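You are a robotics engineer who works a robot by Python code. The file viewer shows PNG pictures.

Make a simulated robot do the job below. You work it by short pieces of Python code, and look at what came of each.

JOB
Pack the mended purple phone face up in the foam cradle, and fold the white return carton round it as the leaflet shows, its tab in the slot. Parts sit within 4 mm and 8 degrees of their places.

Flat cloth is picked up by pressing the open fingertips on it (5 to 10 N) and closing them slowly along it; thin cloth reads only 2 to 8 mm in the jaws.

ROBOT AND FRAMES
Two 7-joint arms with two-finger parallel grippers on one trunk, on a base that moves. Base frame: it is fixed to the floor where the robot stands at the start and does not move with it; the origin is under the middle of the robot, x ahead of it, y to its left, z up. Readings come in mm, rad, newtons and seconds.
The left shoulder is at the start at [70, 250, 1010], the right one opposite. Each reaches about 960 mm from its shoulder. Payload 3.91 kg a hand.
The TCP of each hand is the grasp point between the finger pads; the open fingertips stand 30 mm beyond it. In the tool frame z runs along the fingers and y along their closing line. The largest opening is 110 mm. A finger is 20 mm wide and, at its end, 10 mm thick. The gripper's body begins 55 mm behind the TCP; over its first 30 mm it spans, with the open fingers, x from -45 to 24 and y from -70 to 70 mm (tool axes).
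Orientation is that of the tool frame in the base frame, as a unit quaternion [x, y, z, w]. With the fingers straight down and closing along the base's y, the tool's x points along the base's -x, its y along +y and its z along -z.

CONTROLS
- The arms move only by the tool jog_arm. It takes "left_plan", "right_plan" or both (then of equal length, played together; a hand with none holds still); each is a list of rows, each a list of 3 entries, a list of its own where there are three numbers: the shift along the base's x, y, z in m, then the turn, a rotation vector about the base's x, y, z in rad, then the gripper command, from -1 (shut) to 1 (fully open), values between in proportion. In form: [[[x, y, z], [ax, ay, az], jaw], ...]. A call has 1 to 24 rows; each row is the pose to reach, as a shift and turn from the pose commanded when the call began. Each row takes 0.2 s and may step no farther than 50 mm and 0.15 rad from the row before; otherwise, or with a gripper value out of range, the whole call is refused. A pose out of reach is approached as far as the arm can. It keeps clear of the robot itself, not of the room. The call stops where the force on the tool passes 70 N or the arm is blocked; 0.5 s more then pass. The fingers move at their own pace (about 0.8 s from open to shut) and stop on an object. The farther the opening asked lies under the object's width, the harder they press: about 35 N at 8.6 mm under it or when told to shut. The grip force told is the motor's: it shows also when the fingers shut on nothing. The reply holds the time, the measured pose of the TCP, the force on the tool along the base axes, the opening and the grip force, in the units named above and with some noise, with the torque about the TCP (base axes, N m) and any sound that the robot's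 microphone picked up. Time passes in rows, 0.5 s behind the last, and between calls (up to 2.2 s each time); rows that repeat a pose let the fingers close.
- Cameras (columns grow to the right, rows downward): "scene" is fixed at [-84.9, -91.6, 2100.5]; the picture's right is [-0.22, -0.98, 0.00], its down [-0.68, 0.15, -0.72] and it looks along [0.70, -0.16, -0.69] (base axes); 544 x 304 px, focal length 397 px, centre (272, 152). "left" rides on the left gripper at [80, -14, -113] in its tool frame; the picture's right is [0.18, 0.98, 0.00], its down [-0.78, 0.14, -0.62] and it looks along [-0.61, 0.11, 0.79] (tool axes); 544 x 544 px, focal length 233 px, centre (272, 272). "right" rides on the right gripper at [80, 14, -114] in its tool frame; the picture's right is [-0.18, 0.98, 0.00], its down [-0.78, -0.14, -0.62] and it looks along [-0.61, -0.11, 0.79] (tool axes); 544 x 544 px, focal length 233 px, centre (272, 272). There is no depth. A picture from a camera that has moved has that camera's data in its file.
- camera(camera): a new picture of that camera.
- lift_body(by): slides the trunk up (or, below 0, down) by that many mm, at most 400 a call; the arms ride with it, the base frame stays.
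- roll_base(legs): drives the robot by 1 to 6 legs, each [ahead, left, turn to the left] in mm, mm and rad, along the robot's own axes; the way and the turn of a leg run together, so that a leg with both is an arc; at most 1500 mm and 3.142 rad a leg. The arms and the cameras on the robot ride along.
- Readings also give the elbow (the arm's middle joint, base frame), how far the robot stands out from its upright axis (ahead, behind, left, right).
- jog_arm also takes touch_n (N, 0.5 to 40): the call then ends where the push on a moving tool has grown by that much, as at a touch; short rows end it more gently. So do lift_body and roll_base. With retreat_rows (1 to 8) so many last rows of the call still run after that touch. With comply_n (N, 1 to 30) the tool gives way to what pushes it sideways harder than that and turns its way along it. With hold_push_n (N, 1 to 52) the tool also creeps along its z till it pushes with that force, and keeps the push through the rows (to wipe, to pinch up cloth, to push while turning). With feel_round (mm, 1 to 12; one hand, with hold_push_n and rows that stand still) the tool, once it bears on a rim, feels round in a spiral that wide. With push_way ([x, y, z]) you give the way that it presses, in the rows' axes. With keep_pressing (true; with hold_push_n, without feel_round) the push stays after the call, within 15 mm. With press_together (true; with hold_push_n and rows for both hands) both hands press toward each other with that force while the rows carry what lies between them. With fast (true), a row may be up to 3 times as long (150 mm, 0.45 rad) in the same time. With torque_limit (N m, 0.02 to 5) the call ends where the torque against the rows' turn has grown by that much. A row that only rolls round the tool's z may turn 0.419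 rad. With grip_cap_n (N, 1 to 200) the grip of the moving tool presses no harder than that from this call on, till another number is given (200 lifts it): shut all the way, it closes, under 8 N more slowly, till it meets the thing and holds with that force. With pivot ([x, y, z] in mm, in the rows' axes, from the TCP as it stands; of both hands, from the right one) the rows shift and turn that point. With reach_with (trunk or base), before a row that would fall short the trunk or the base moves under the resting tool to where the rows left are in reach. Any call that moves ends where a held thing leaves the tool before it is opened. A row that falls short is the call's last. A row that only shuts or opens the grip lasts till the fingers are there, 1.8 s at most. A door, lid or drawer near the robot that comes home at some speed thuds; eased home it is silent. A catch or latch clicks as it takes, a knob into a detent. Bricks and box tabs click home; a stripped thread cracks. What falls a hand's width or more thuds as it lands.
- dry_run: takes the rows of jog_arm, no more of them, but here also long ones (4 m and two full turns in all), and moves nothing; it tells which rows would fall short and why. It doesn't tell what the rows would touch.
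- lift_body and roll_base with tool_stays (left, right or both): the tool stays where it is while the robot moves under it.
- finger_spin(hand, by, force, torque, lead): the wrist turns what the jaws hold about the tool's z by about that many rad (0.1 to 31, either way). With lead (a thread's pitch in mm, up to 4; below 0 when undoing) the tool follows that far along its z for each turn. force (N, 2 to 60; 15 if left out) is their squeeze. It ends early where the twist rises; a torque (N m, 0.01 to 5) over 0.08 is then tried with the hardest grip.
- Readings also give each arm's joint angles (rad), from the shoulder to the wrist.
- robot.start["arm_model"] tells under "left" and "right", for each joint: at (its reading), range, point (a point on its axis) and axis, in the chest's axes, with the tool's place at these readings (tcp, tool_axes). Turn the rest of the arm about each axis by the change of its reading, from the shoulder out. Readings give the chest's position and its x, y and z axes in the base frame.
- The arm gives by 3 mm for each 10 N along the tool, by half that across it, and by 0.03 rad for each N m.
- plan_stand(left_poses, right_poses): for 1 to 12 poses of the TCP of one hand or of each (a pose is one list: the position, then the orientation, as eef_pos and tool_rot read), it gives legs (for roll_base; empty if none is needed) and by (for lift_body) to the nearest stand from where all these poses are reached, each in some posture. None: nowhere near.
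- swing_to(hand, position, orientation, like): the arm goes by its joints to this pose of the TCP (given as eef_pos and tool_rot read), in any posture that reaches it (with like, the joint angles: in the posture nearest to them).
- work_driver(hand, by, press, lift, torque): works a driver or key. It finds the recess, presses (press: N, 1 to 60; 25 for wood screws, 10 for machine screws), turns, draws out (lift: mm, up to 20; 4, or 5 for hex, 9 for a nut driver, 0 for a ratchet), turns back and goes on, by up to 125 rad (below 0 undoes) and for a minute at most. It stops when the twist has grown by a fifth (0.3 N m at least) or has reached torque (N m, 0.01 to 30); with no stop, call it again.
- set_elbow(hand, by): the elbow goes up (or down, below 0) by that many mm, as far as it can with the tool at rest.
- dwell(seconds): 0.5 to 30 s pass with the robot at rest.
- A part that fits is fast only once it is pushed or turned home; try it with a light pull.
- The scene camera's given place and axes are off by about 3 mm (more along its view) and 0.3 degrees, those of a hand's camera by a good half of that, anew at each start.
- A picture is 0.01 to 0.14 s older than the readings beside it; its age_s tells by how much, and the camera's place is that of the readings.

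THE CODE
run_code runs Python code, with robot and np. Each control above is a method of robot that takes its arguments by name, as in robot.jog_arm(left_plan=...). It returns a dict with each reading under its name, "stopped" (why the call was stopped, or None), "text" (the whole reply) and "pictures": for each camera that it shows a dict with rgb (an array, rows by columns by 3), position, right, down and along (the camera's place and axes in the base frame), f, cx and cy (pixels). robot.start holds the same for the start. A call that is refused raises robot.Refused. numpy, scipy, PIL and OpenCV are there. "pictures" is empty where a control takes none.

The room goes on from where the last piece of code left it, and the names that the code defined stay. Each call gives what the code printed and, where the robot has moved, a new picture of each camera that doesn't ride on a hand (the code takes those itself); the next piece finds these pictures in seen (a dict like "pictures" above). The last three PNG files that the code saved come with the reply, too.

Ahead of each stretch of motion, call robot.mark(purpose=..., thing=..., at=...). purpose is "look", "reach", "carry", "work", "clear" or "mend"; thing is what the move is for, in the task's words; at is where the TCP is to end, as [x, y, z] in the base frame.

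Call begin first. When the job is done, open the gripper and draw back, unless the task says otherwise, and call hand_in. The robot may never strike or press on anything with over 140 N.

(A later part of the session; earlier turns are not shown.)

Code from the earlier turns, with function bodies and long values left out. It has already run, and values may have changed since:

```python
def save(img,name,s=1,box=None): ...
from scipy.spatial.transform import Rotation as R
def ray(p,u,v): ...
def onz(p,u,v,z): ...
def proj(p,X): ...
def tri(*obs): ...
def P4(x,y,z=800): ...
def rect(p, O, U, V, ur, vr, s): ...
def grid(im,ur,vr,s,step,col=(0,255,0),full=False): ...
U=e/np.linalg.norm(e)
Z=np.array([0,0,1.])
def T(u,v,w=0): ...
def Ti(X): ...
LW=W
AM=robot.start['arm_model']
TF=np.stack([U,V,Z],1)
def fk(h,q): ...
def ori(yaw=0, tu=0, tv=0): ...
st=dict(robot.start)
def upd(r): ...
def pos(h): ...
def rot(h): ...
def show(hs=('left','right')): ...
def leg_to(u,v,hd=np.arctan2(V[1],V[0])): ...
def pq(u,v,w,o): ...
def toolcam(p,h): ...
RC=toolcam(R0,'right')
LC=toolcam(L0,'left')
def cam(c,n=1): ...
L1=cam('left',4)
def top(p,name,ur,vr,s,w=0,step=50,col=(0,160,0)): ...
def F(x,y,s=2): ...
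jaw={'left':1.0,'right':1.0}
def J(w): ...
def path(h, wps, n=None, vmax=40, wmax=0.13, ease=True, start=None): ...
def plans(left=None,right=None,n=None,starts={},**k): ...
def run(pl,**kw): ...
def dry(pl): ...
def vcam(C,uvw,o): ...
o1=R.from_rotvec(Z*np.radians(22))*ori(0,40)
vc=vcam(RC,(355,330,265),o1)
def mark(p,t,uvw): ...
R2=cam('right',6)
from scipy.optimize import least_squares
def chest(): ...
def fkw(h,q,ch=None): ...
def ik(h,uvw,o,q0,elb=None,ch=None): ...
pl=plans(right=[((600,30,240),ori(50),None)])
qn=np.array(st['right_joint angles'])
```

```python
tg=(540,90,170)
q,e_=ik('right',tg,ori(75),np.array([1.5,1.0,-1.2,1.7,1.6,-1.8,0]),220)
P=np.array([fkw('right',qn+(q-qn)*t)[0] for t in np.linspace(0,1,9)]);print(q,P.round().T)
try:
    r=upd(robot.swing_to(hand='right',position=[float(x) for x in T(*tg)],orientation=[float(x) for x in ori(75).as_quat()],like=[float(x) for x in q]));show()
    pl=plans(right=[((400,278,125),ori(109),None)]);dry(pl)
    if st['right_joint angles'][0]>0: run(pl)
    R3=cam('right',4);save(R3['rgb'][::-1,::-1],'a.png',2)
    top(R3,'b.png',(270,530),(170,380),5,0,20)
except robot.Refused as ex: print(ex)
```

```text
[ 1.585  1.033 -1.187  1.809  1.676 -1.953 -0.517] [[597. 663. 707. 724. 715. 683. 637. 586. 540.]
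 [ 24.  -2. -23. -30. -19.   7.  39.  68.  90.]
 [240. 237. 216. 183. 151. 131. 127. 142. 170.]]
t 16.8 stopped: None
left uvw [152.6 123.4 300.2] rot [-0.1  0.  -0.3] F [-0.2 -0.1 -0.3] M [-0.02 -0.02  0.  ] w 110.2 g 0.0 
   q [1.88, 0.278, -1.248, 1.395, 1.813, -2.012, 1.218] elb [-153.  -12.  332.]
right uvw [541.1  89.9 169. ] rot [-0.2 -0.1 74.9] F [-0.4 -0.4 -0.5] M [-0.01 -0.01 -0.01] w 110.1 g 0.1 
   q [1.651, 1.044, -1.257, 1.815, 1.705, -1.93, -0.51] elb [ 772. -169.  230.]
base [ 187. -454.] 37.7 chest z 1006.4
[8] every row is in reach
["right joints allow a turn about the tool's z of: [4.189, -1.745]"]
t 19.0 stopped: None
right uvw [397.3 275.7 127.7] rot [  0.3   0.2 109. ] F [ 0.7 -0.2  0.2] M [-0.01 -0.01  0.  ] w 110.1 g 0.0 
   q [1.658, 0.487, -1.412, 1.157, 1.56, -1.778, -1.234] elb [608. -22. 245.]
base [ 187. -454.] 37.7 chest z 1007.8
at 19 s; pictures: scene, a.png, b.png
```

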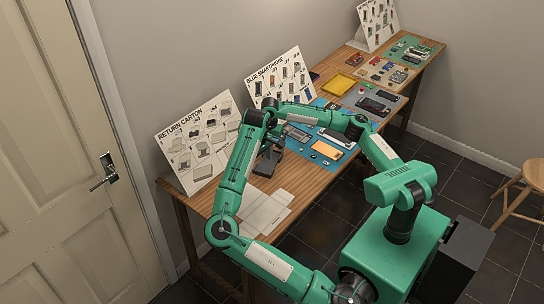

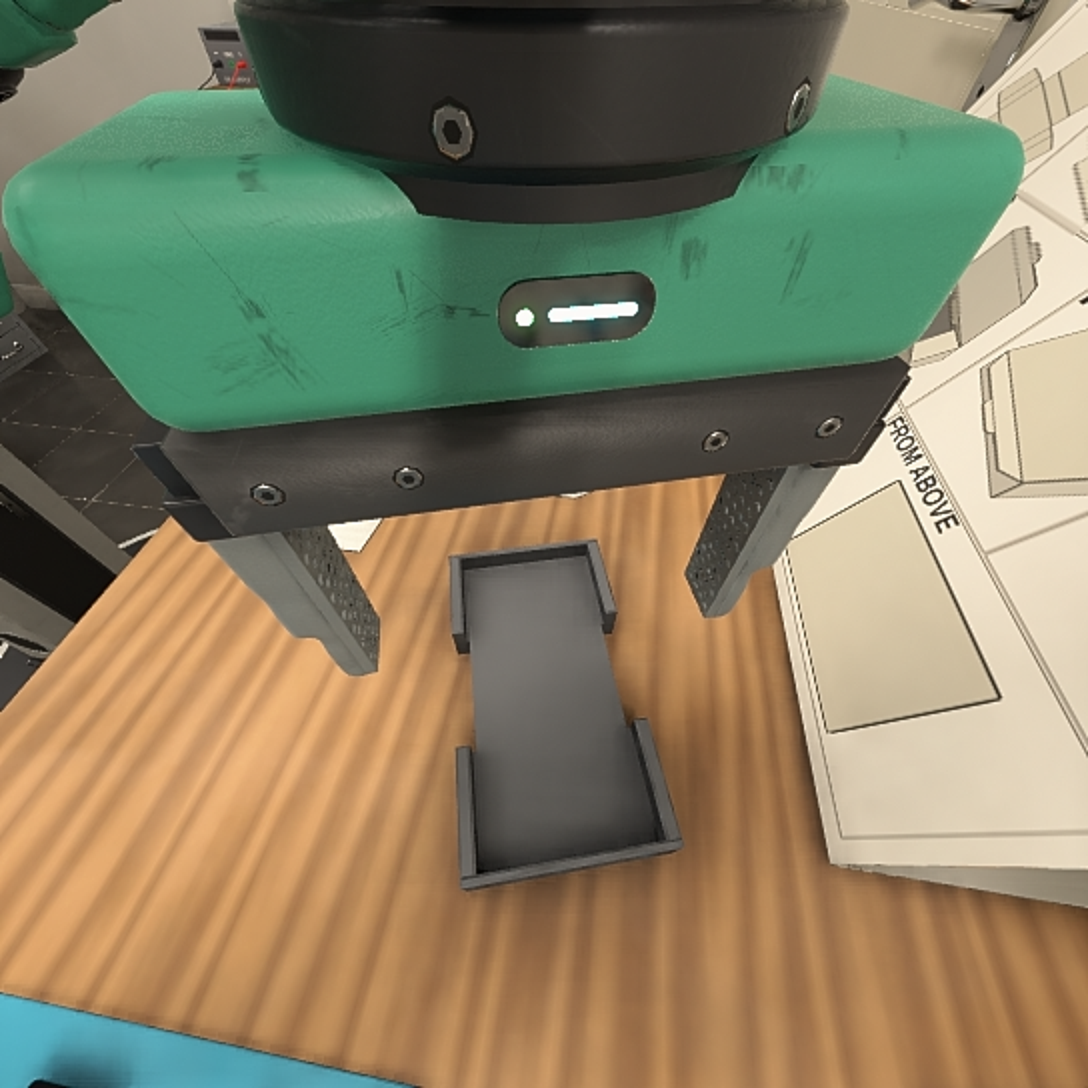

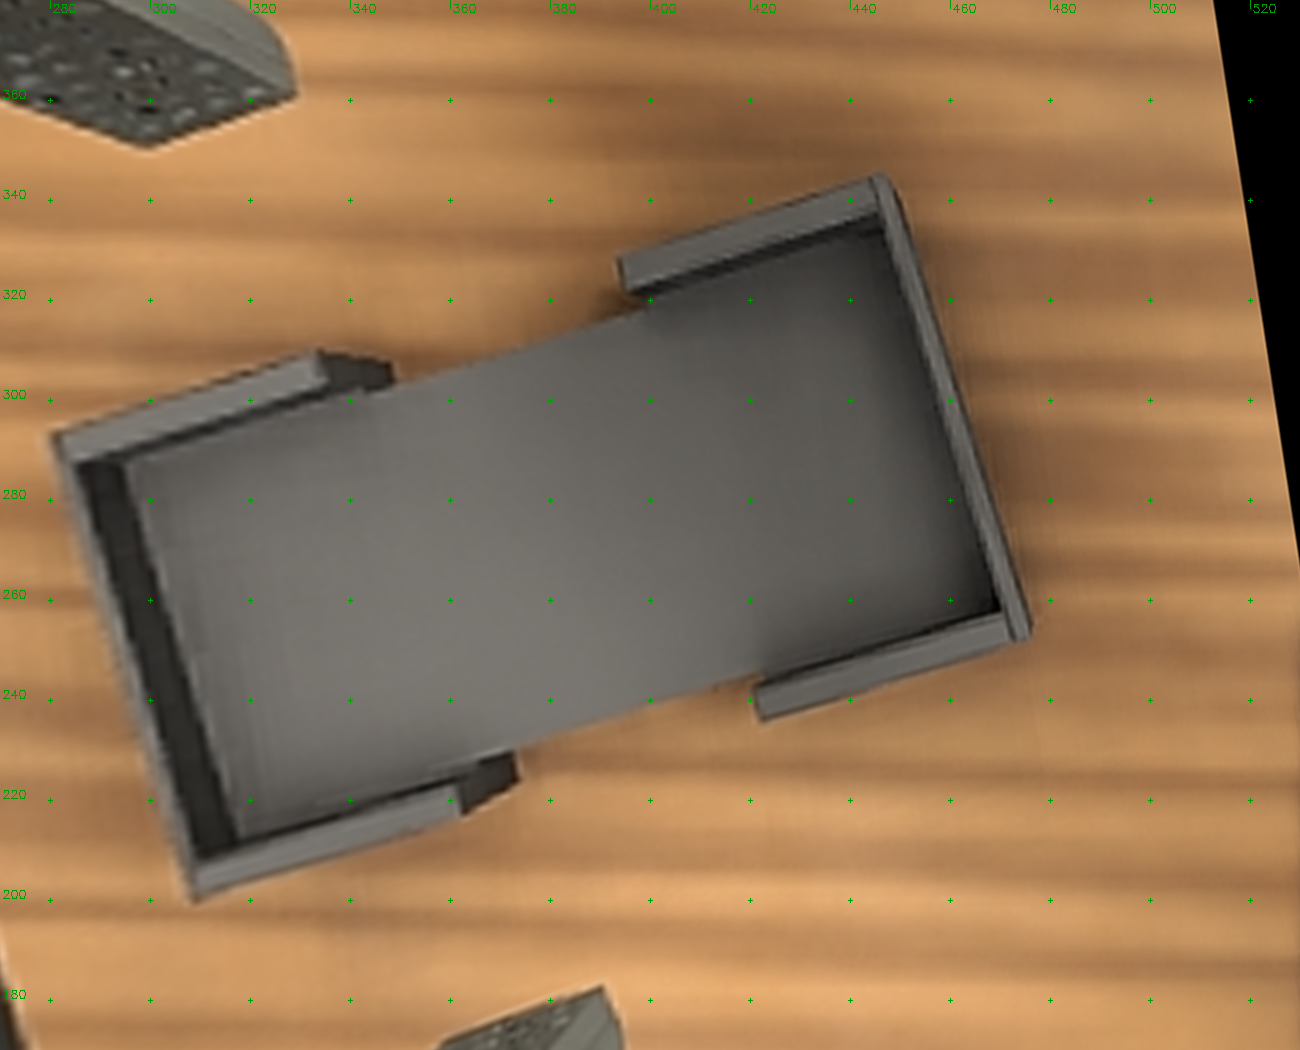

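```python
def ob(p,u,v,w=0): return (p,*proj(p,T(u,v,w)))
for a,b in [((447,345.4),(468.4,357.2)),((475,252),(494.4,271.6)),((308.4,199.4),(335.2,217.6))]:
    X,e_=tri(ob(R3,*a),ob(L1,*b));print(Ti(X),e_)
def lift(p,u,v,w0,w1): return Ti(onz(*ob(p,u,v,w0),800+w1))
print(Ti(R3['position']))
for w in(20,22,24):
    C=np.array([lift(R3,*a,0,w) for a in[(280,293.8),(447,345.4),(475,252),(308.4,199.4)]])
    print(w,C.mean(0),np.linalg.norm(np.roll(C,-1,0)-C,axis=1),np.degrees(np.arctan2(*(C[1]-C[0]+C[2]-C[3])[[1,0]])))
    print(lift(R3,270+460/5,380-816/5,0,w),lift(R3,270+520/5,380-782/5,0,0),lift(R3,270+318/5,380-349/5,0,w),lift(R3,270+391/5,380-361/5,0,0))
```

```text
[450.393 339.213  24.431] [array([ 0.53, -0.31]), array([0.18, 0.21])]
[474.65  256.649  25.888] [array([-1.28,  0.89]), array([-0.6, -0.5])]
[325.299 207.876  23.892] [array([ 0.25, -0.12]), array([0.14, 0.17])]
[478.049 288.025 243.   ]
20 [385.889 273.914  20.   ] [160.398  89.494 160.319  90.483] 17.347110523263165
[371.579 222.654  20.   ] [374.029 223.591   0.   ] [345.511 308.381  20.   ] [348.225 307.805   0.   ]
22 [386.716 274.04   22.   ] [158.96   88.691 158.881  89.671] 17.34711052326317
[372.534 223.24   22.   ] [374.029 223.591   0.   ] [346.7   308.198  22.   ] [348.225 307.805   0.   ]
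24 [387.542 274.167  24.   ] [157.521  87.888 157.443  88.86 ] 17.34711052326315
[373.488 223.826  24.   ] [374.029 223.591   0.   ] [347.889 308.016  24.   ] [348.225 307.805   0.   ]
at 19 s; pictures: none, as the robot has not moved
```

```python
X,e_=tri((R2,*F(775,966)),(R3,*F(831,863)));print(Ti(X),e_)
X,e_=tri((R2,*F(678,928)),(R3,*F(831,732)));print(Ti(X),e_)
X,e_=tri((R2,*F(986,1046)),(L1,*F(942,578)));print(Ti(X),e_)
for w in (10,12,14): print(lift(R3,270+122/5,380-459/5,0,w),lift(R3,270+76/5,380-465/5,0,24))
mark('reach','foam cradle',(387.5,274.2,35))
pl=plans(right=[((387.5,274.2,70),ori(107.35),96),((387.5,274.2,35),None,None)],vmax=22);run(pl)
R4=cam('right',3);save(R4['rgb'][::-1,::-1],'a.png',2);top(R4,'b.png',(270,530),(170,380),5,24,20)
```

```text
[442.101 410.629  -3.788] [array([-0.57, -0.91]), array([-0.83,  0.51])]
[389.242 415.646   8.218] [array([0.04, 0.08]), array([ 0.05, -0.06])]
[523.054 379.687  11.912] [array([-0.7 , -1.08]), array([0.17, 0.31])]
[301.982 288.197  10.   ] [304.27  287.106  24.   ]
[303.493 288.196  12.   ] [304.27  287.106  24.   ]
[305.005 288.194  14.   ] [304.27  287.106  24.   ]
["right joints allow a turn about the tool's z of: [4.189, -1.745]"]
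t 20.6 stopped: None
right uvw [390.  275.9  32.8] rot [ -0.1  -0.3 107.6] F [ 0.  -0.1  0.7] M [-0.04 -0.03 -0.03] w 95.8 g 0.0 
   q [1.527, 0.499, -1.445, 1.208, 1.491, -1.651, -1.178] elb [612. -26. 197.]
base [ 187. -454.] 37.7 chest z 1010.2
at 21 s; pictures: scene, a.png, b.png
```

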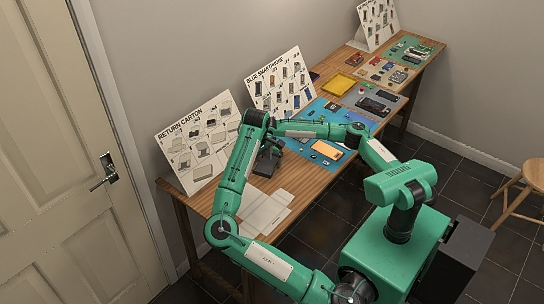

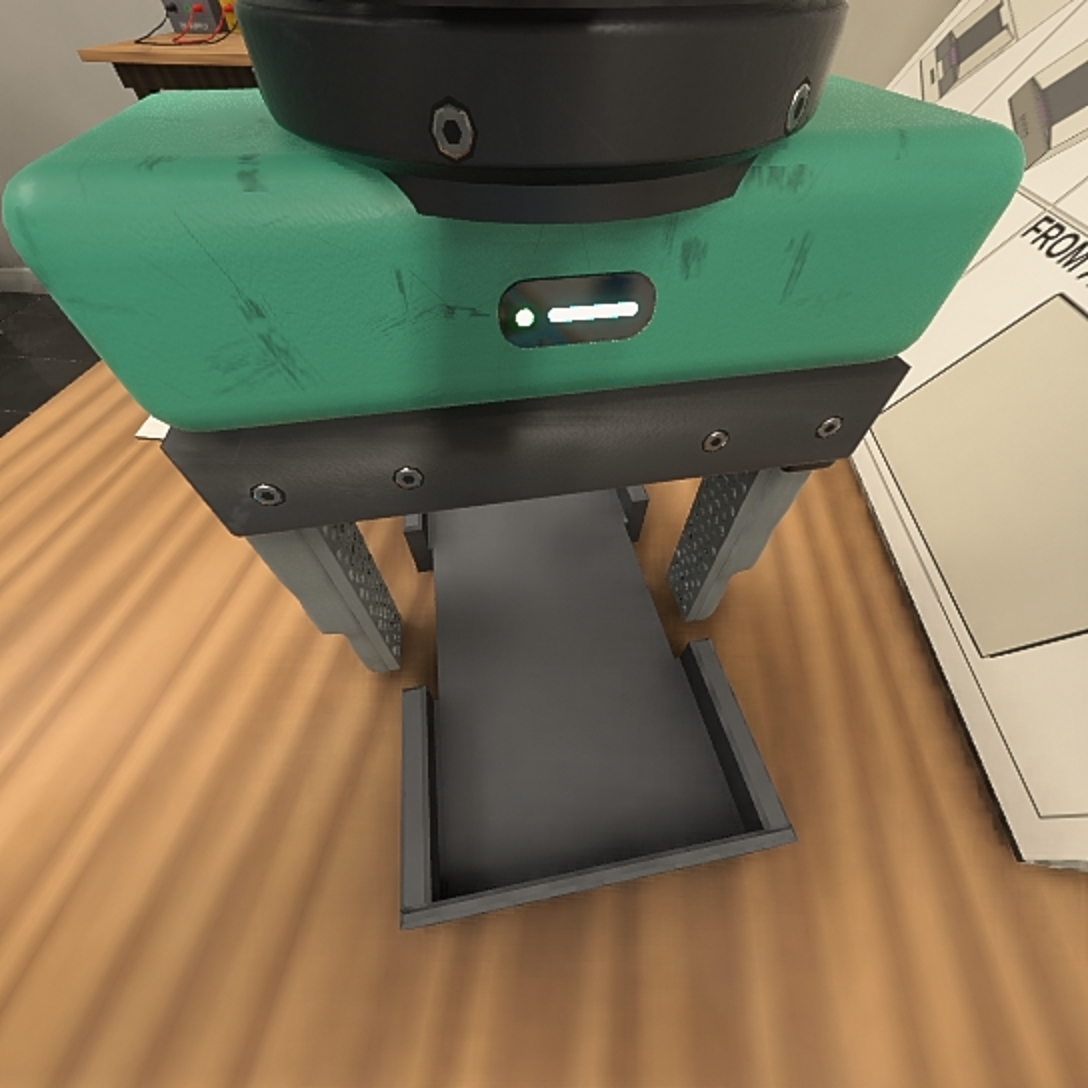

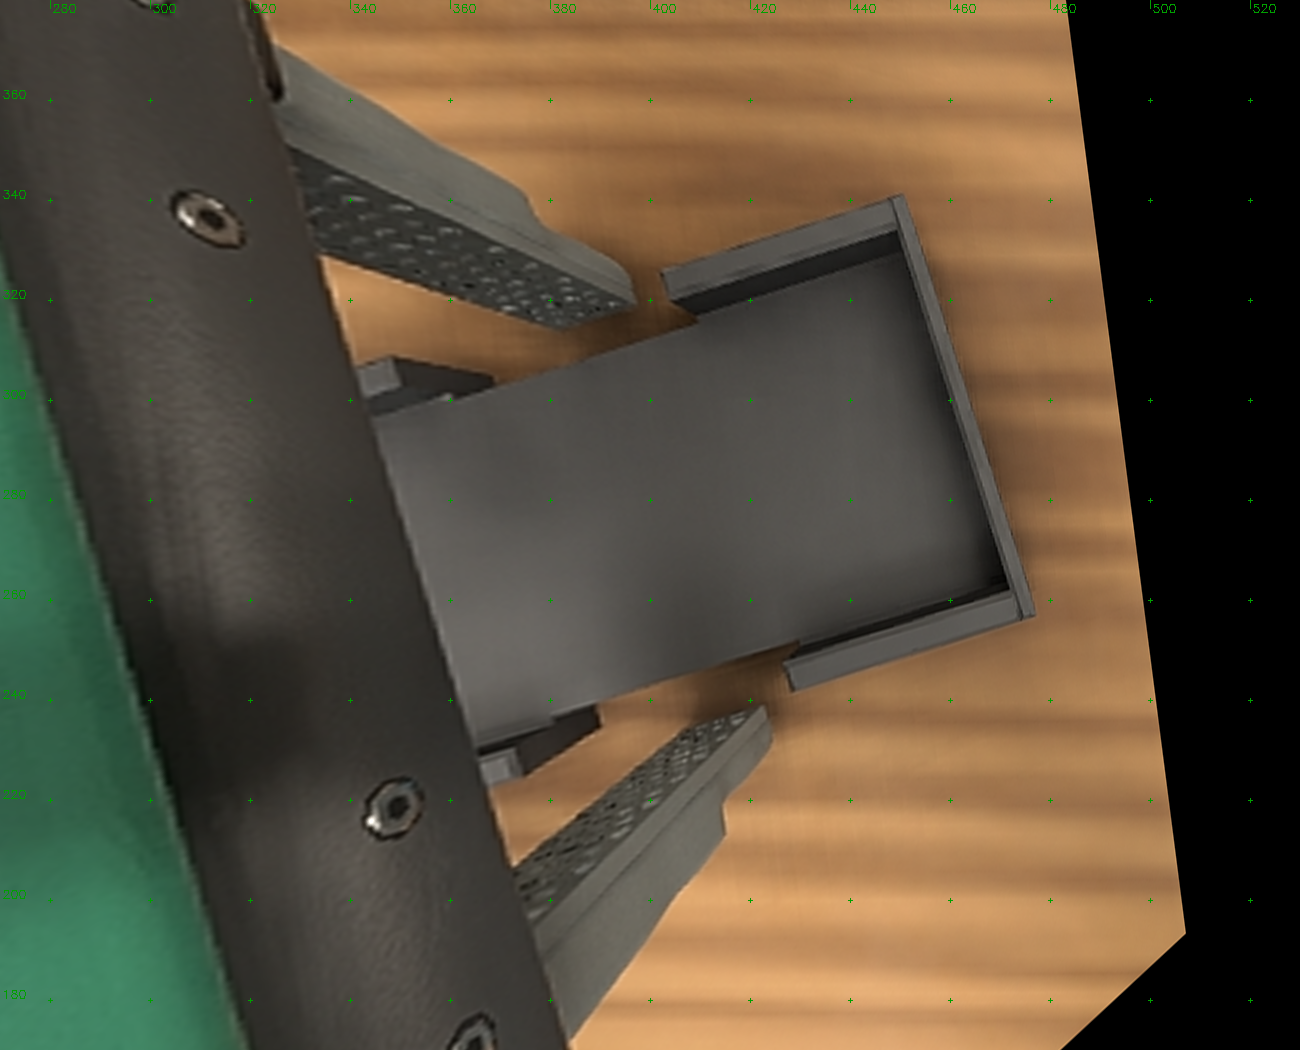

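```python
CAMS={'left':LC,'right':RC}
def campose(h,p=None):
    p=cam(h,3) if p is None else p;C=CAMS[h]
    A=np.stack([p[k] for k in('right','down','along')],1);B=np.stack([C[k] for k in('right','down','along')],1)
    o=R.from_matrix(A@np.linalg.inv(B));return Ti(p['position']-o.apply(C['position'])),o
def rv(o): return np.degrees(TF.T@(o*ori().inv()).as_rotvec()).round(2)
for p in (R3,R4,None,None):
    a,b=campose('right',p);print(a,rv(b))
print([robot.camera(camera='right')['pictures']['right']['position'] for i in range(3)])
for a,b in [((447,345.4),(270+902/5,380-194/5)),((475,252),(270+1035/5,380-615/5)),((270+520/5,380-782/5),(270+601/5,380-728/5)),((270+391/5,380-361/5),(270+493/5,380-375/5)),((270+761/5,380-722/5),(270+791/5,380-692/5)),((270+616/5,380-257/5),(270+660/5,380-270/5))]:
    X,e_=tri(ob(R3,*a),ob(R4,*b,24));print(Ti(X),e_)
def hold(h,w,n=1): return {h:[[[0,0,0],[0,0,0],J(w)]]*n}
r=run({'right':[[list(TF@[-0.0015,-0.001,0.001]),[0,0,0],J(86)],[list(TF@[-0.0015,-0.001,0.001]),[0,0,0],J(60)]]},grip_cap_n=12)
R5=cam('right',3);top(R5,'b.png',(270,530),(170,380),5,24,20);print(campose('right',R5)[0])
```

```text
[397.061 275.449 129.161] [  0.17   0.15 108.88]
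[388.983 275.214  34.269] [ -0.08  -0.18 107.48]
[388.983 275.214  34.269] [ -0.08  -0.18 107.48]
[388.983 275.214  34.269] [ -0.08  -0.18 107.48]
[array([1218.5, -408.8,  948.6]), array([1218.5, -408.8,  948.6]), array([1218.5, -408.8,  948.6])]
[451.183 338.18   30.702] [array([-0.05, -0.41]), array([0.19, 0.69])]
[476.151 256.388  24.623] [array([-0.66, -1.55]), array([1.15, 2.84])]
[371.82  222.387  -4.97 ] [array([-0.1 ,  0.03]), array([ 0.16, -0.07])]
[347.281 308.515  -2.074] [array([-0.46, -0.21]), array([0.66, 0.24])]
[426.42  239.618  18.486] [array([-0.04,  0.03]), array([ 0.09, -0.08])]
[402.927 324.673  26.551] [array([-0.55, -0.59]), array([0.96, 0.82])]
["right joints allow a turn about the tool's z of: [4.189, -1.745]"]
t 22.8 stopped: None
right uvw [386.4 275.7  36. ] rot [ -0.2   0.3 107.6] F [-0.9 -0.5  0.6] M [ 0.02  0.04 -0.01] w 71.3 g 10.6 
   q [1.529, 0.492, -1.442, 1.199, 1.497, -1.658, -1.18] elb [608. -22. 199.]
base [ 187. -454.] 37.7 chest z 1010.2
[386.901 274.975  34.809]
at 23 s; pictures: scene, b.png
```

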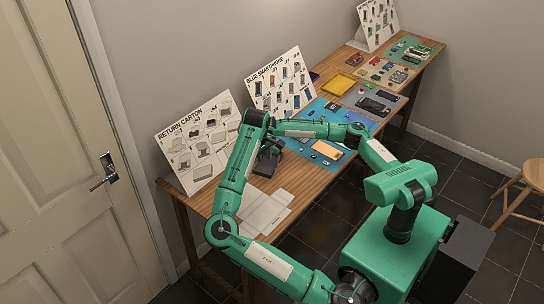

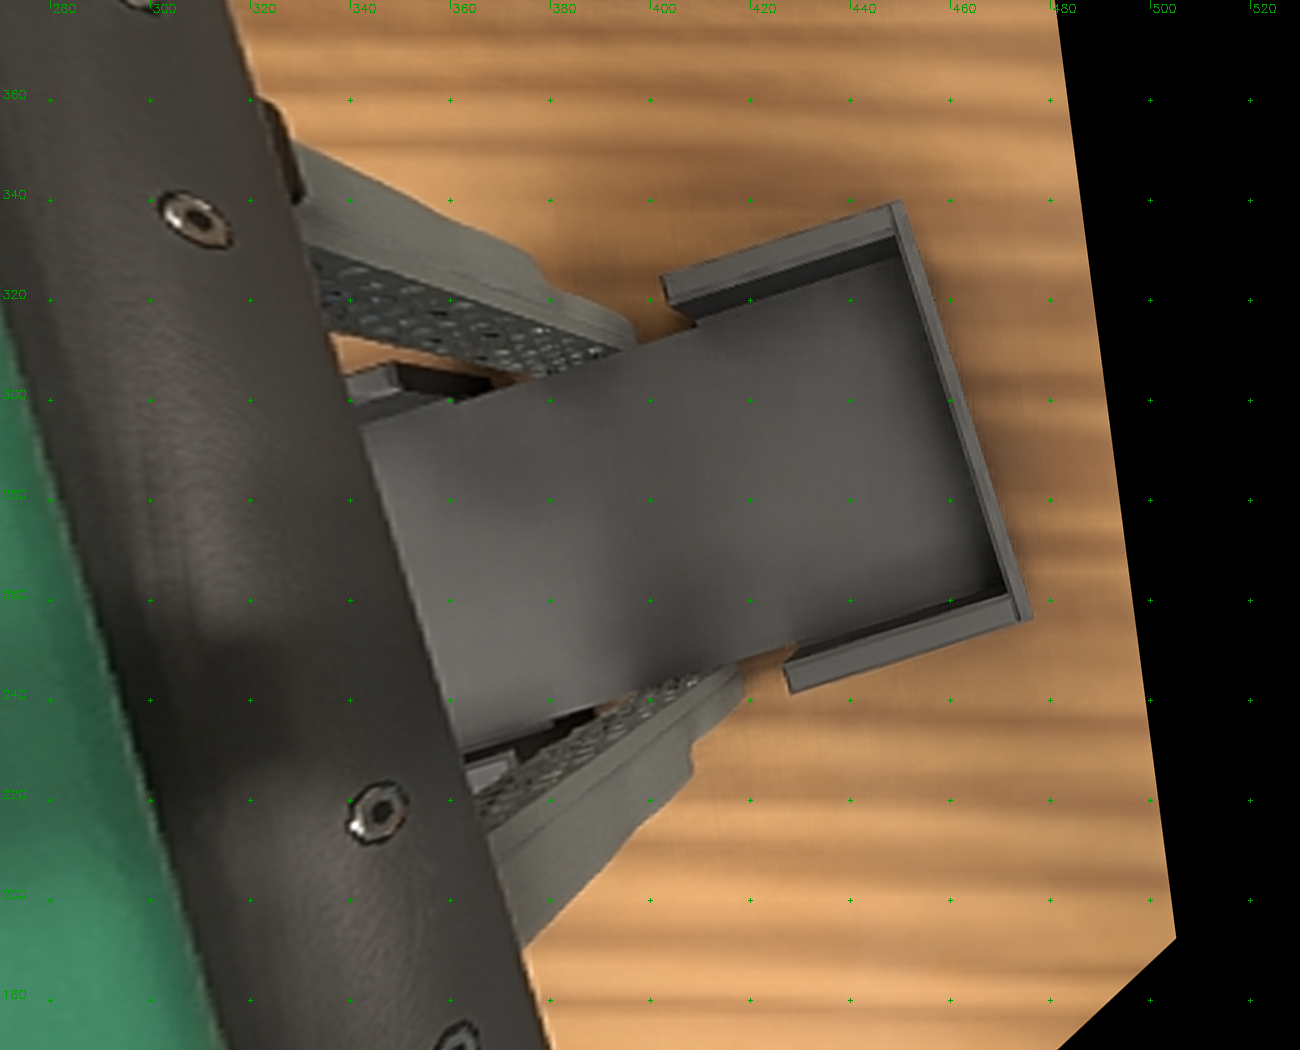

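```python
cmd={'right':(np.array([387.,275.3,35.2]),ori(107.55)),'left':(np.array([153.,124,300]),ori(-0.3))}
def go(left=None,right=None,n=None,vmax=40,wmax=0.13,ease=True,check=True,only_dry=False,**kw):
    pl=plans(left=left,right=right,n=n,starts=cmd,vmax=vmax,wmax=wmax,ease=ease)
    return runc(pl,check,only_dry,**kw)
def runc(pl,check=True,only_dry=False,**kw):
    if check or only_dry:
        t=robot.dry_run(**{h+'_plan':p for h,p in pl.items()})['text']
        if only_dry or 'every row' not in t: print(len(list(pl.values())[0]),t);return None
    r=run(pl,**kw)
    for h,p in pl.items():
        if r['stopped'] or 'hold_push_n' in kw or 'comply_n' in kw: cmd[h]=(Ti(pos(h)),rot(h) if np.linalg.norm(p[-1][1])>1e-4 else cmd[h][1])
        else: cmd[h]=(cmd[h][0]+TF.T@np.array(p[-1][0])*1000,R.from_rotvec(p[-1][1])*cmd[h][1])
        print(h,'meas-cmd',(Ti(pos(h))-cmd[h][0]).round(1))
    return r
mark('carry','foam cradle',(165.7,102.6,37))
go(right=[((378,268,75),ori(105),None),((270,180,95),ori(97),None),((167,103.5,62),ori(90.5),None)],left=[((20,112,260),ori(-50,0,-8),None),((-30,103,170),ori(-90,0,-20),None)],vmax=30)
R6=cam('right',3);L6=cam('left',3)
save(np.hstack([L6['rgb'][::-1,::-1],R6['rgb'][::-1,::-1]]),'a.png',1.5)
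top(R6,'b.png',(100,340),(0,220),5,1.5,20);top(L6,'c.png',(0,280),(0,220),5,1.5,20)
```

```text
["left joints allow a turn about the tool's z of: [2.443, -3.665]", "right joints allow a turn about the tool's z of: [3.142, -2.618]"]
t 26.9 stopped: None
left uvw [-31.8 101.5 168.5] rot [ 15.8 -15.5 -89. ] F [-0.1 -0.   0.4] M [ 0.03  0.   -0.01] w 110.2 g 0.1 
   q [1.67, 0.923, -1.325, 1.838, 1.915, -1.576, -0.593] elb [-371. -127.  239.]
right uvw [169.9 105.2  60.1] rot [-0.5  0.  90.4] F [ 0.8 -0.6  0.4] M [0.03 0.   0.03] w 71.3 g 9.8 
   q [1.552, 0.271, -1.436, 1.639, 1.564, -1.703, -0.213] elb [525.   5. 204.]
base [ 187. -454.] 37.7 chest z 1010.4
left meas-cmd [-1.8 -1.5 -1.5]
right meas-cmd [ 2.9  1.7 -1.9]
at 27 s; pictures: scene, a.png, b.png, c.png
```

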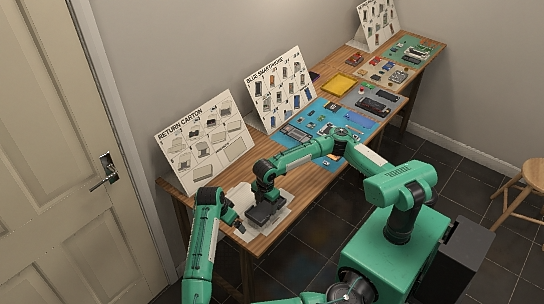

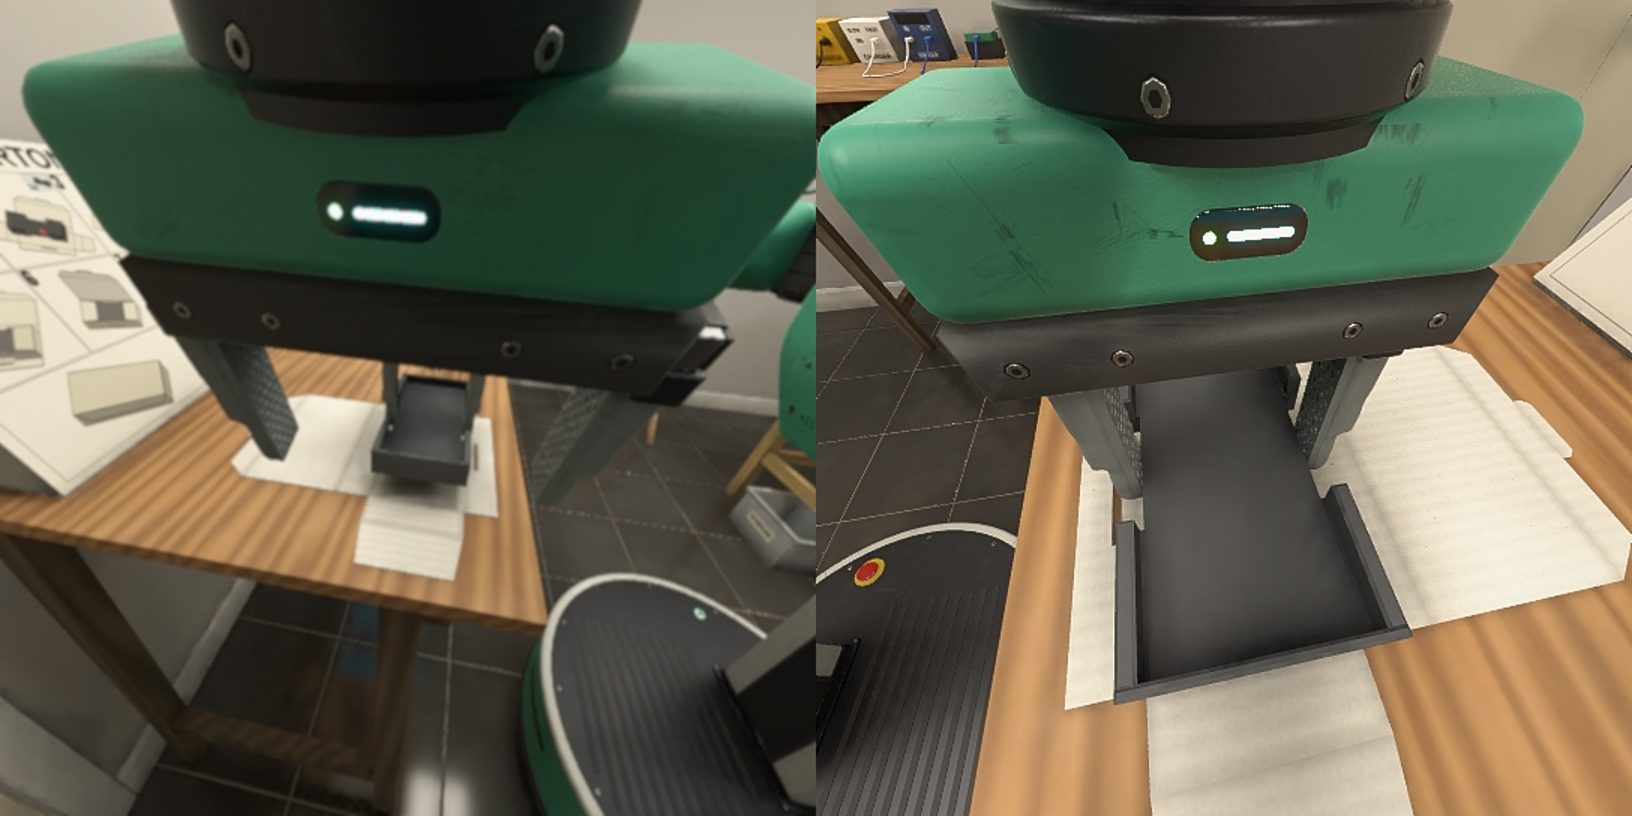

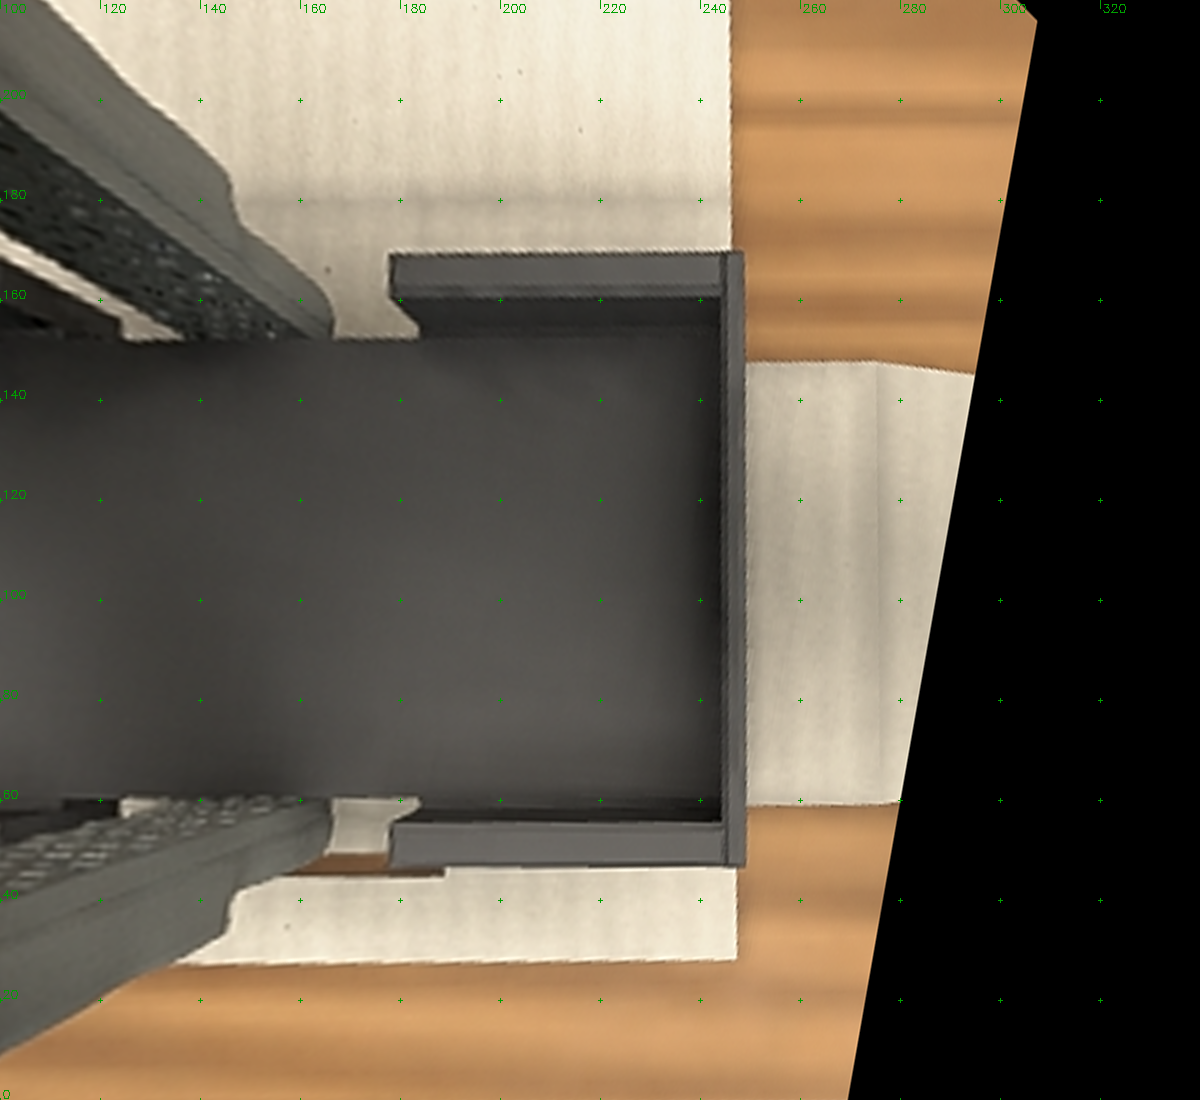

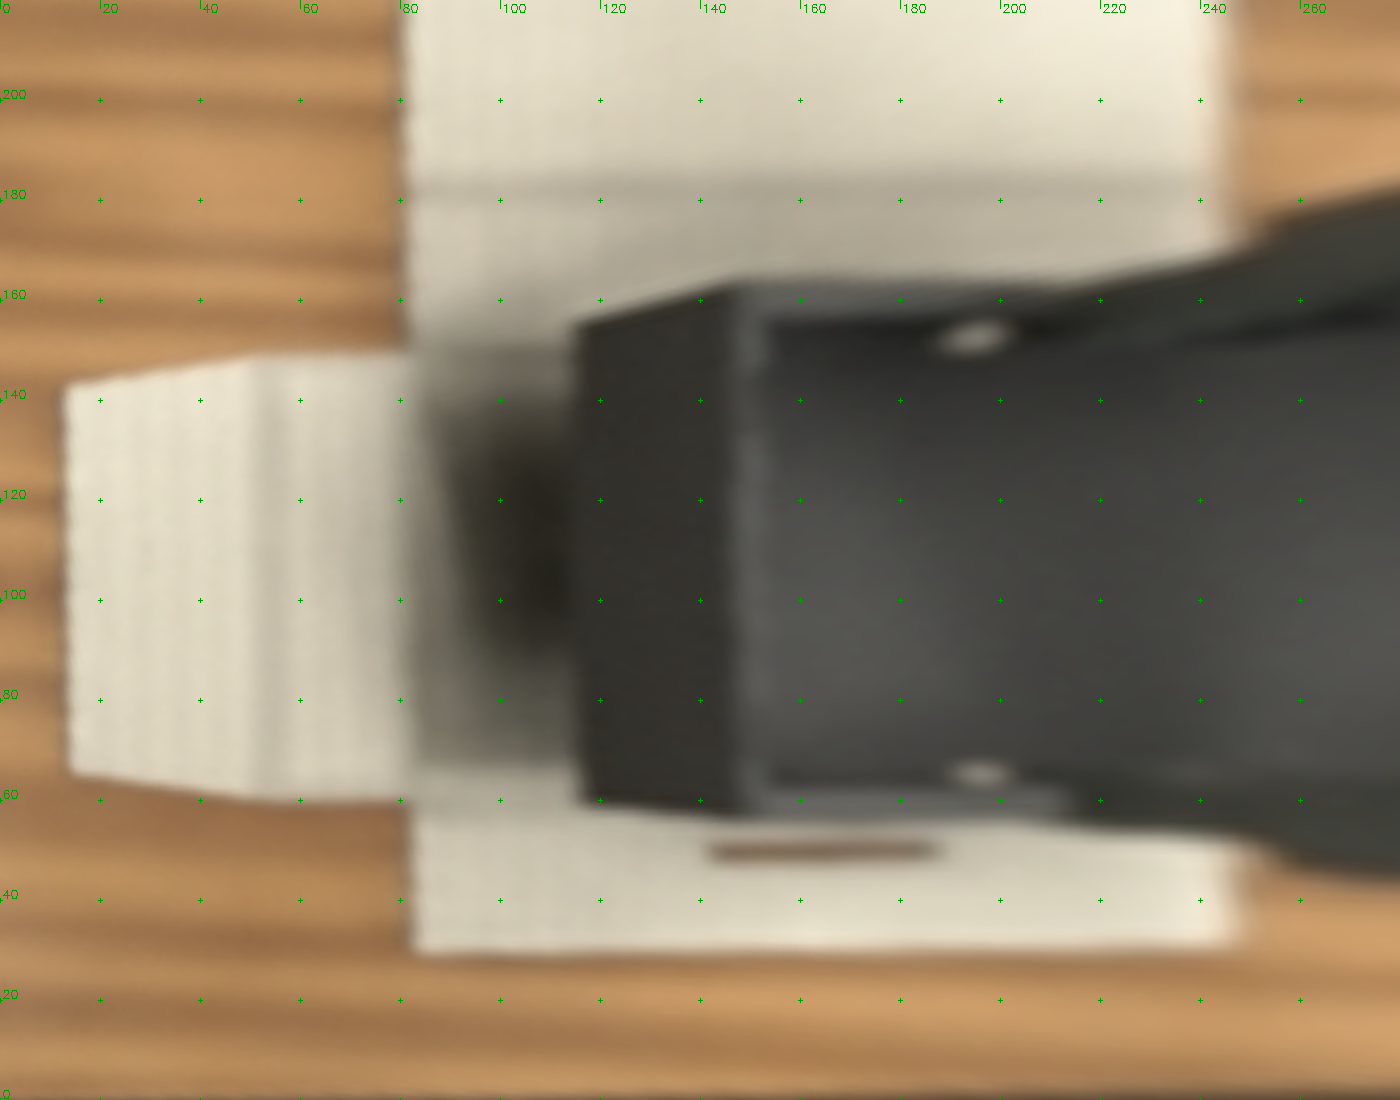

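```python
def rel(h,d,o=None,w=None): return (cmd[h][0]+np.array(d,float),o,w)
go(right=[rel('right',(-4.3,-0.3,-20),ori(90.7))],n=4)
R7=cam('right',3);L7=cam('left',3);print(campose('right',R7)[0],Ti(R7['position']))
top(R7,'b.png',(100,340),(0,220),5,1.5,20);top(L7,'c.png',(0,280),(0,220),5,1.5,20)
```

```text
["right joints allow a turn about the tool's z of: [3.142, -2.793]"]
t 27.9 stopped: None
right uvw [162.5 104.3  40.3] rot [-0.6  0.2 90.4] F [ 0.1  0.3 -0.2] M [-0.01 -0.    0.03] w 71.3 g 10.4 
   q [1.524, 0.258, -1.454, 1.635, 1.536, -1.682, -0.209] elb [520.   5. 196.]
base [ 187. -454.] 37.7 chest z 1010.4
right meas-cmd [-0.2  1.1 -1.7]
[162.72  103.414  41.765] [242.665  90.489 156.3  ]
at 28 s; pictures: scene, b.png, c.png
```

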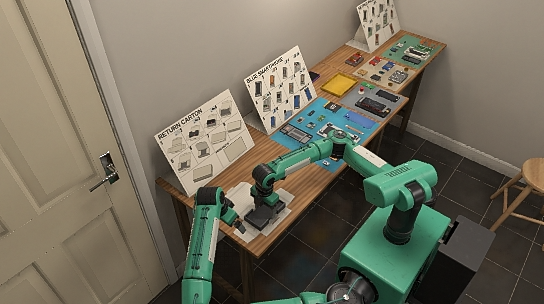

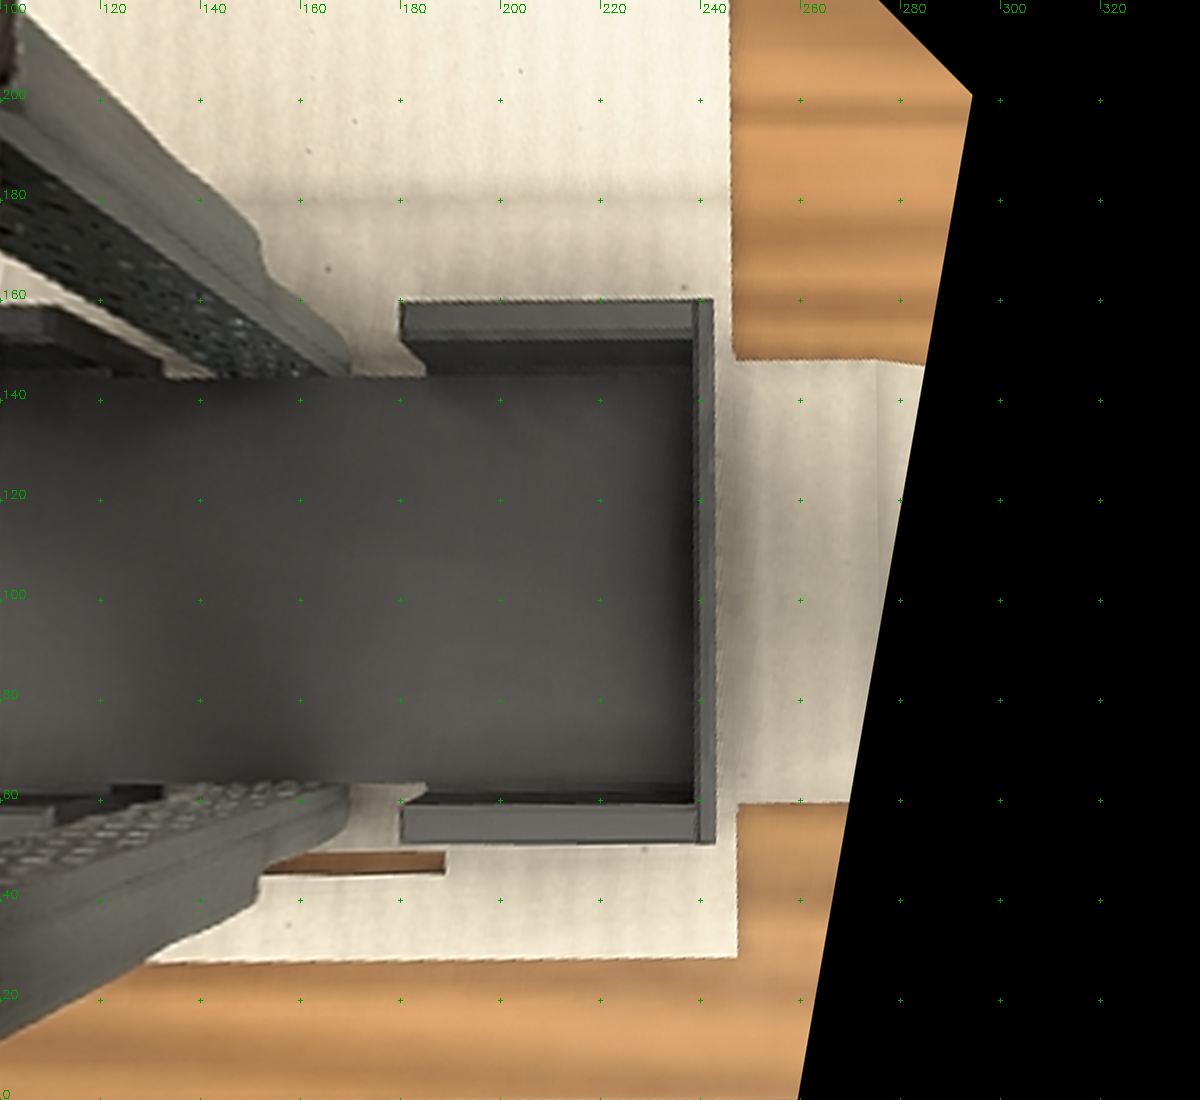

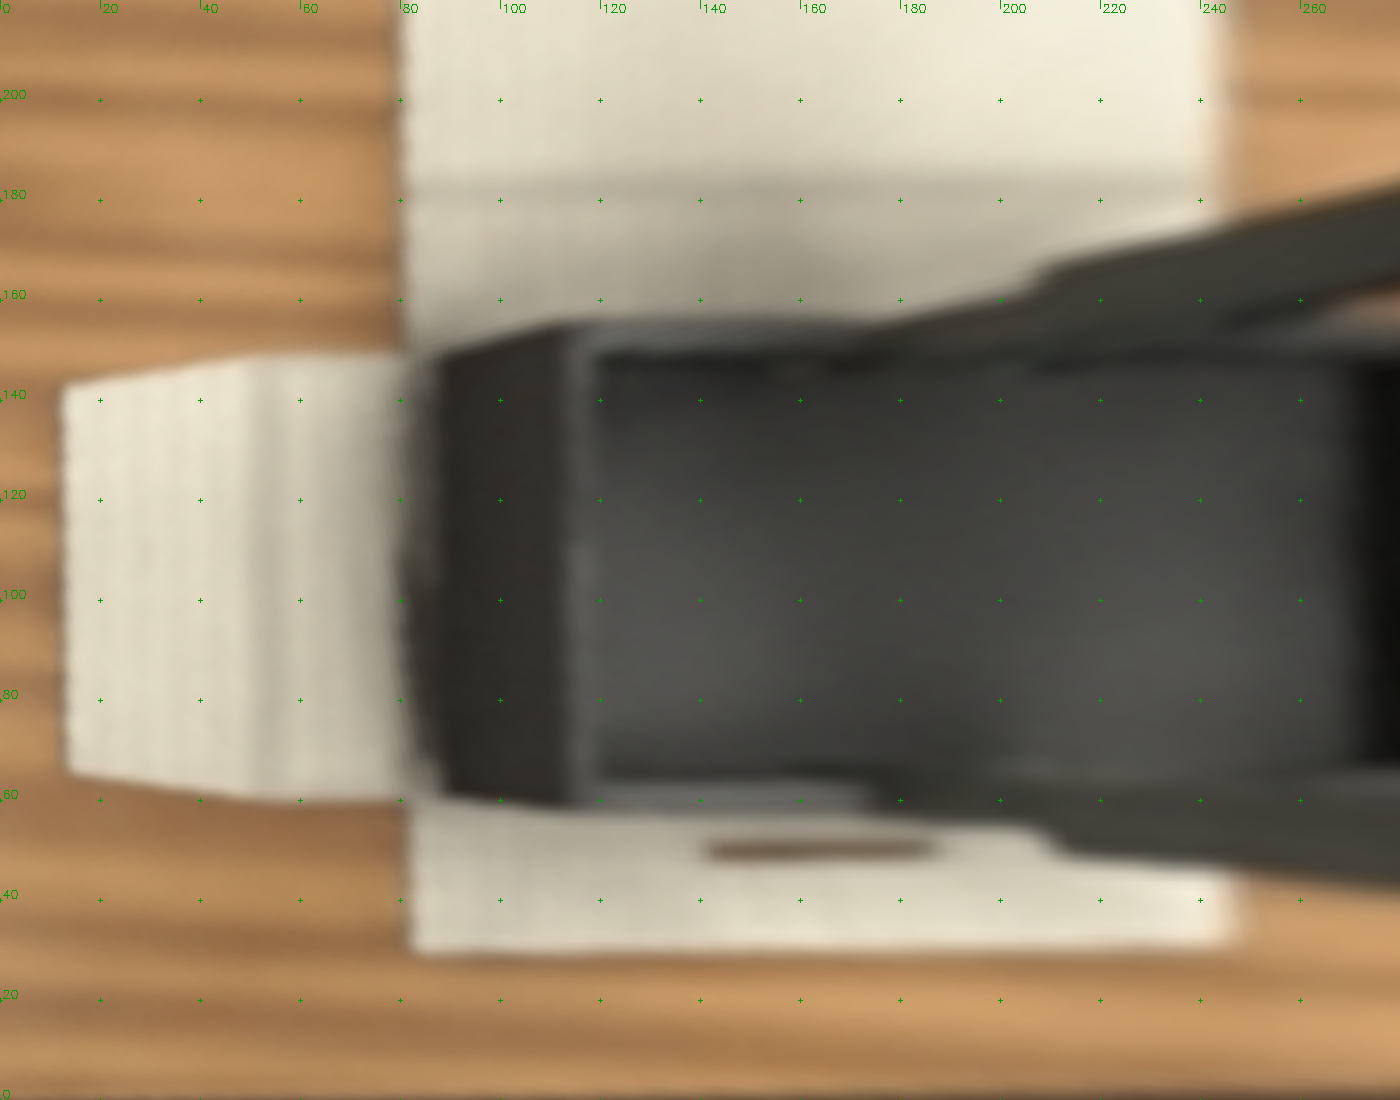

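```python
def rows(h,L,w=None):
    # L: list of (duvw[, rotvec deg in table axes[, width]])
    out=[];j=jaw[h] if w is None else J(w)
    for x in L:
        if np.ndim(x[0])==0: x=(x,)
        if len(x)>2 and x[2] is not None: j=J(x[2])
        out.append([[float(a) for a in TF@np.array(x[0],float)/1000],[float(a) for a in TF@np.radians(x[1])] if len(x)>1 and x[1] is not None else [0.,0.,0.],j])
    return out
r=runc({'right':rows('right',[((1.2,0.4,-1.5),(0.3,0,0.2))]+[((1.3,0.4,-z),(0.3,0,0.2)) for z in np.arange(3,10,1.0)])},touch_n=2.5)
R8=cam('right',3);L8=cam('left',3);a,b=campose('right',R8);print(a,rv(b))
top(R8,'b.png',(100,340),(0,220),5,1.5,20);top(L8,'c.png',(0,280),(0,220),5,1.5,20)
```

```text
["right joints allow a turn about the tool's z of: [3.316, -2.618]", "stopped in row 6 (right hand): the force on the tool changed by as much as was asked; the commanded pose now lies on the row's line, as far along as the tool got"]
t 29.7 stopped: stopped in row 6 (right hand): the force on the tool changed by as much as was asked; the commanded pose now lies on the row's line, as far along as the tool got
right uvw [164.1 104.1  37.1] rot [-0.2 -0.2 90.7] F [-0.5  0.3  0.5] M [-0.05  0.03  0.02] w 71.3 g 10.6 
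   q [1.52, 0.262, -1.457, 1.641, 1.522, -1.676, -0.216] elb [523.   4. 193.]
base [ 187. -454.] 37.7 chest z 1010.3
right meas-cmd [0. 0. 0.]
[164.948 104.033  38.582] [-0.19 -0.28 90.71]
at 30 s; pictures: scene, b.png, c.png
```

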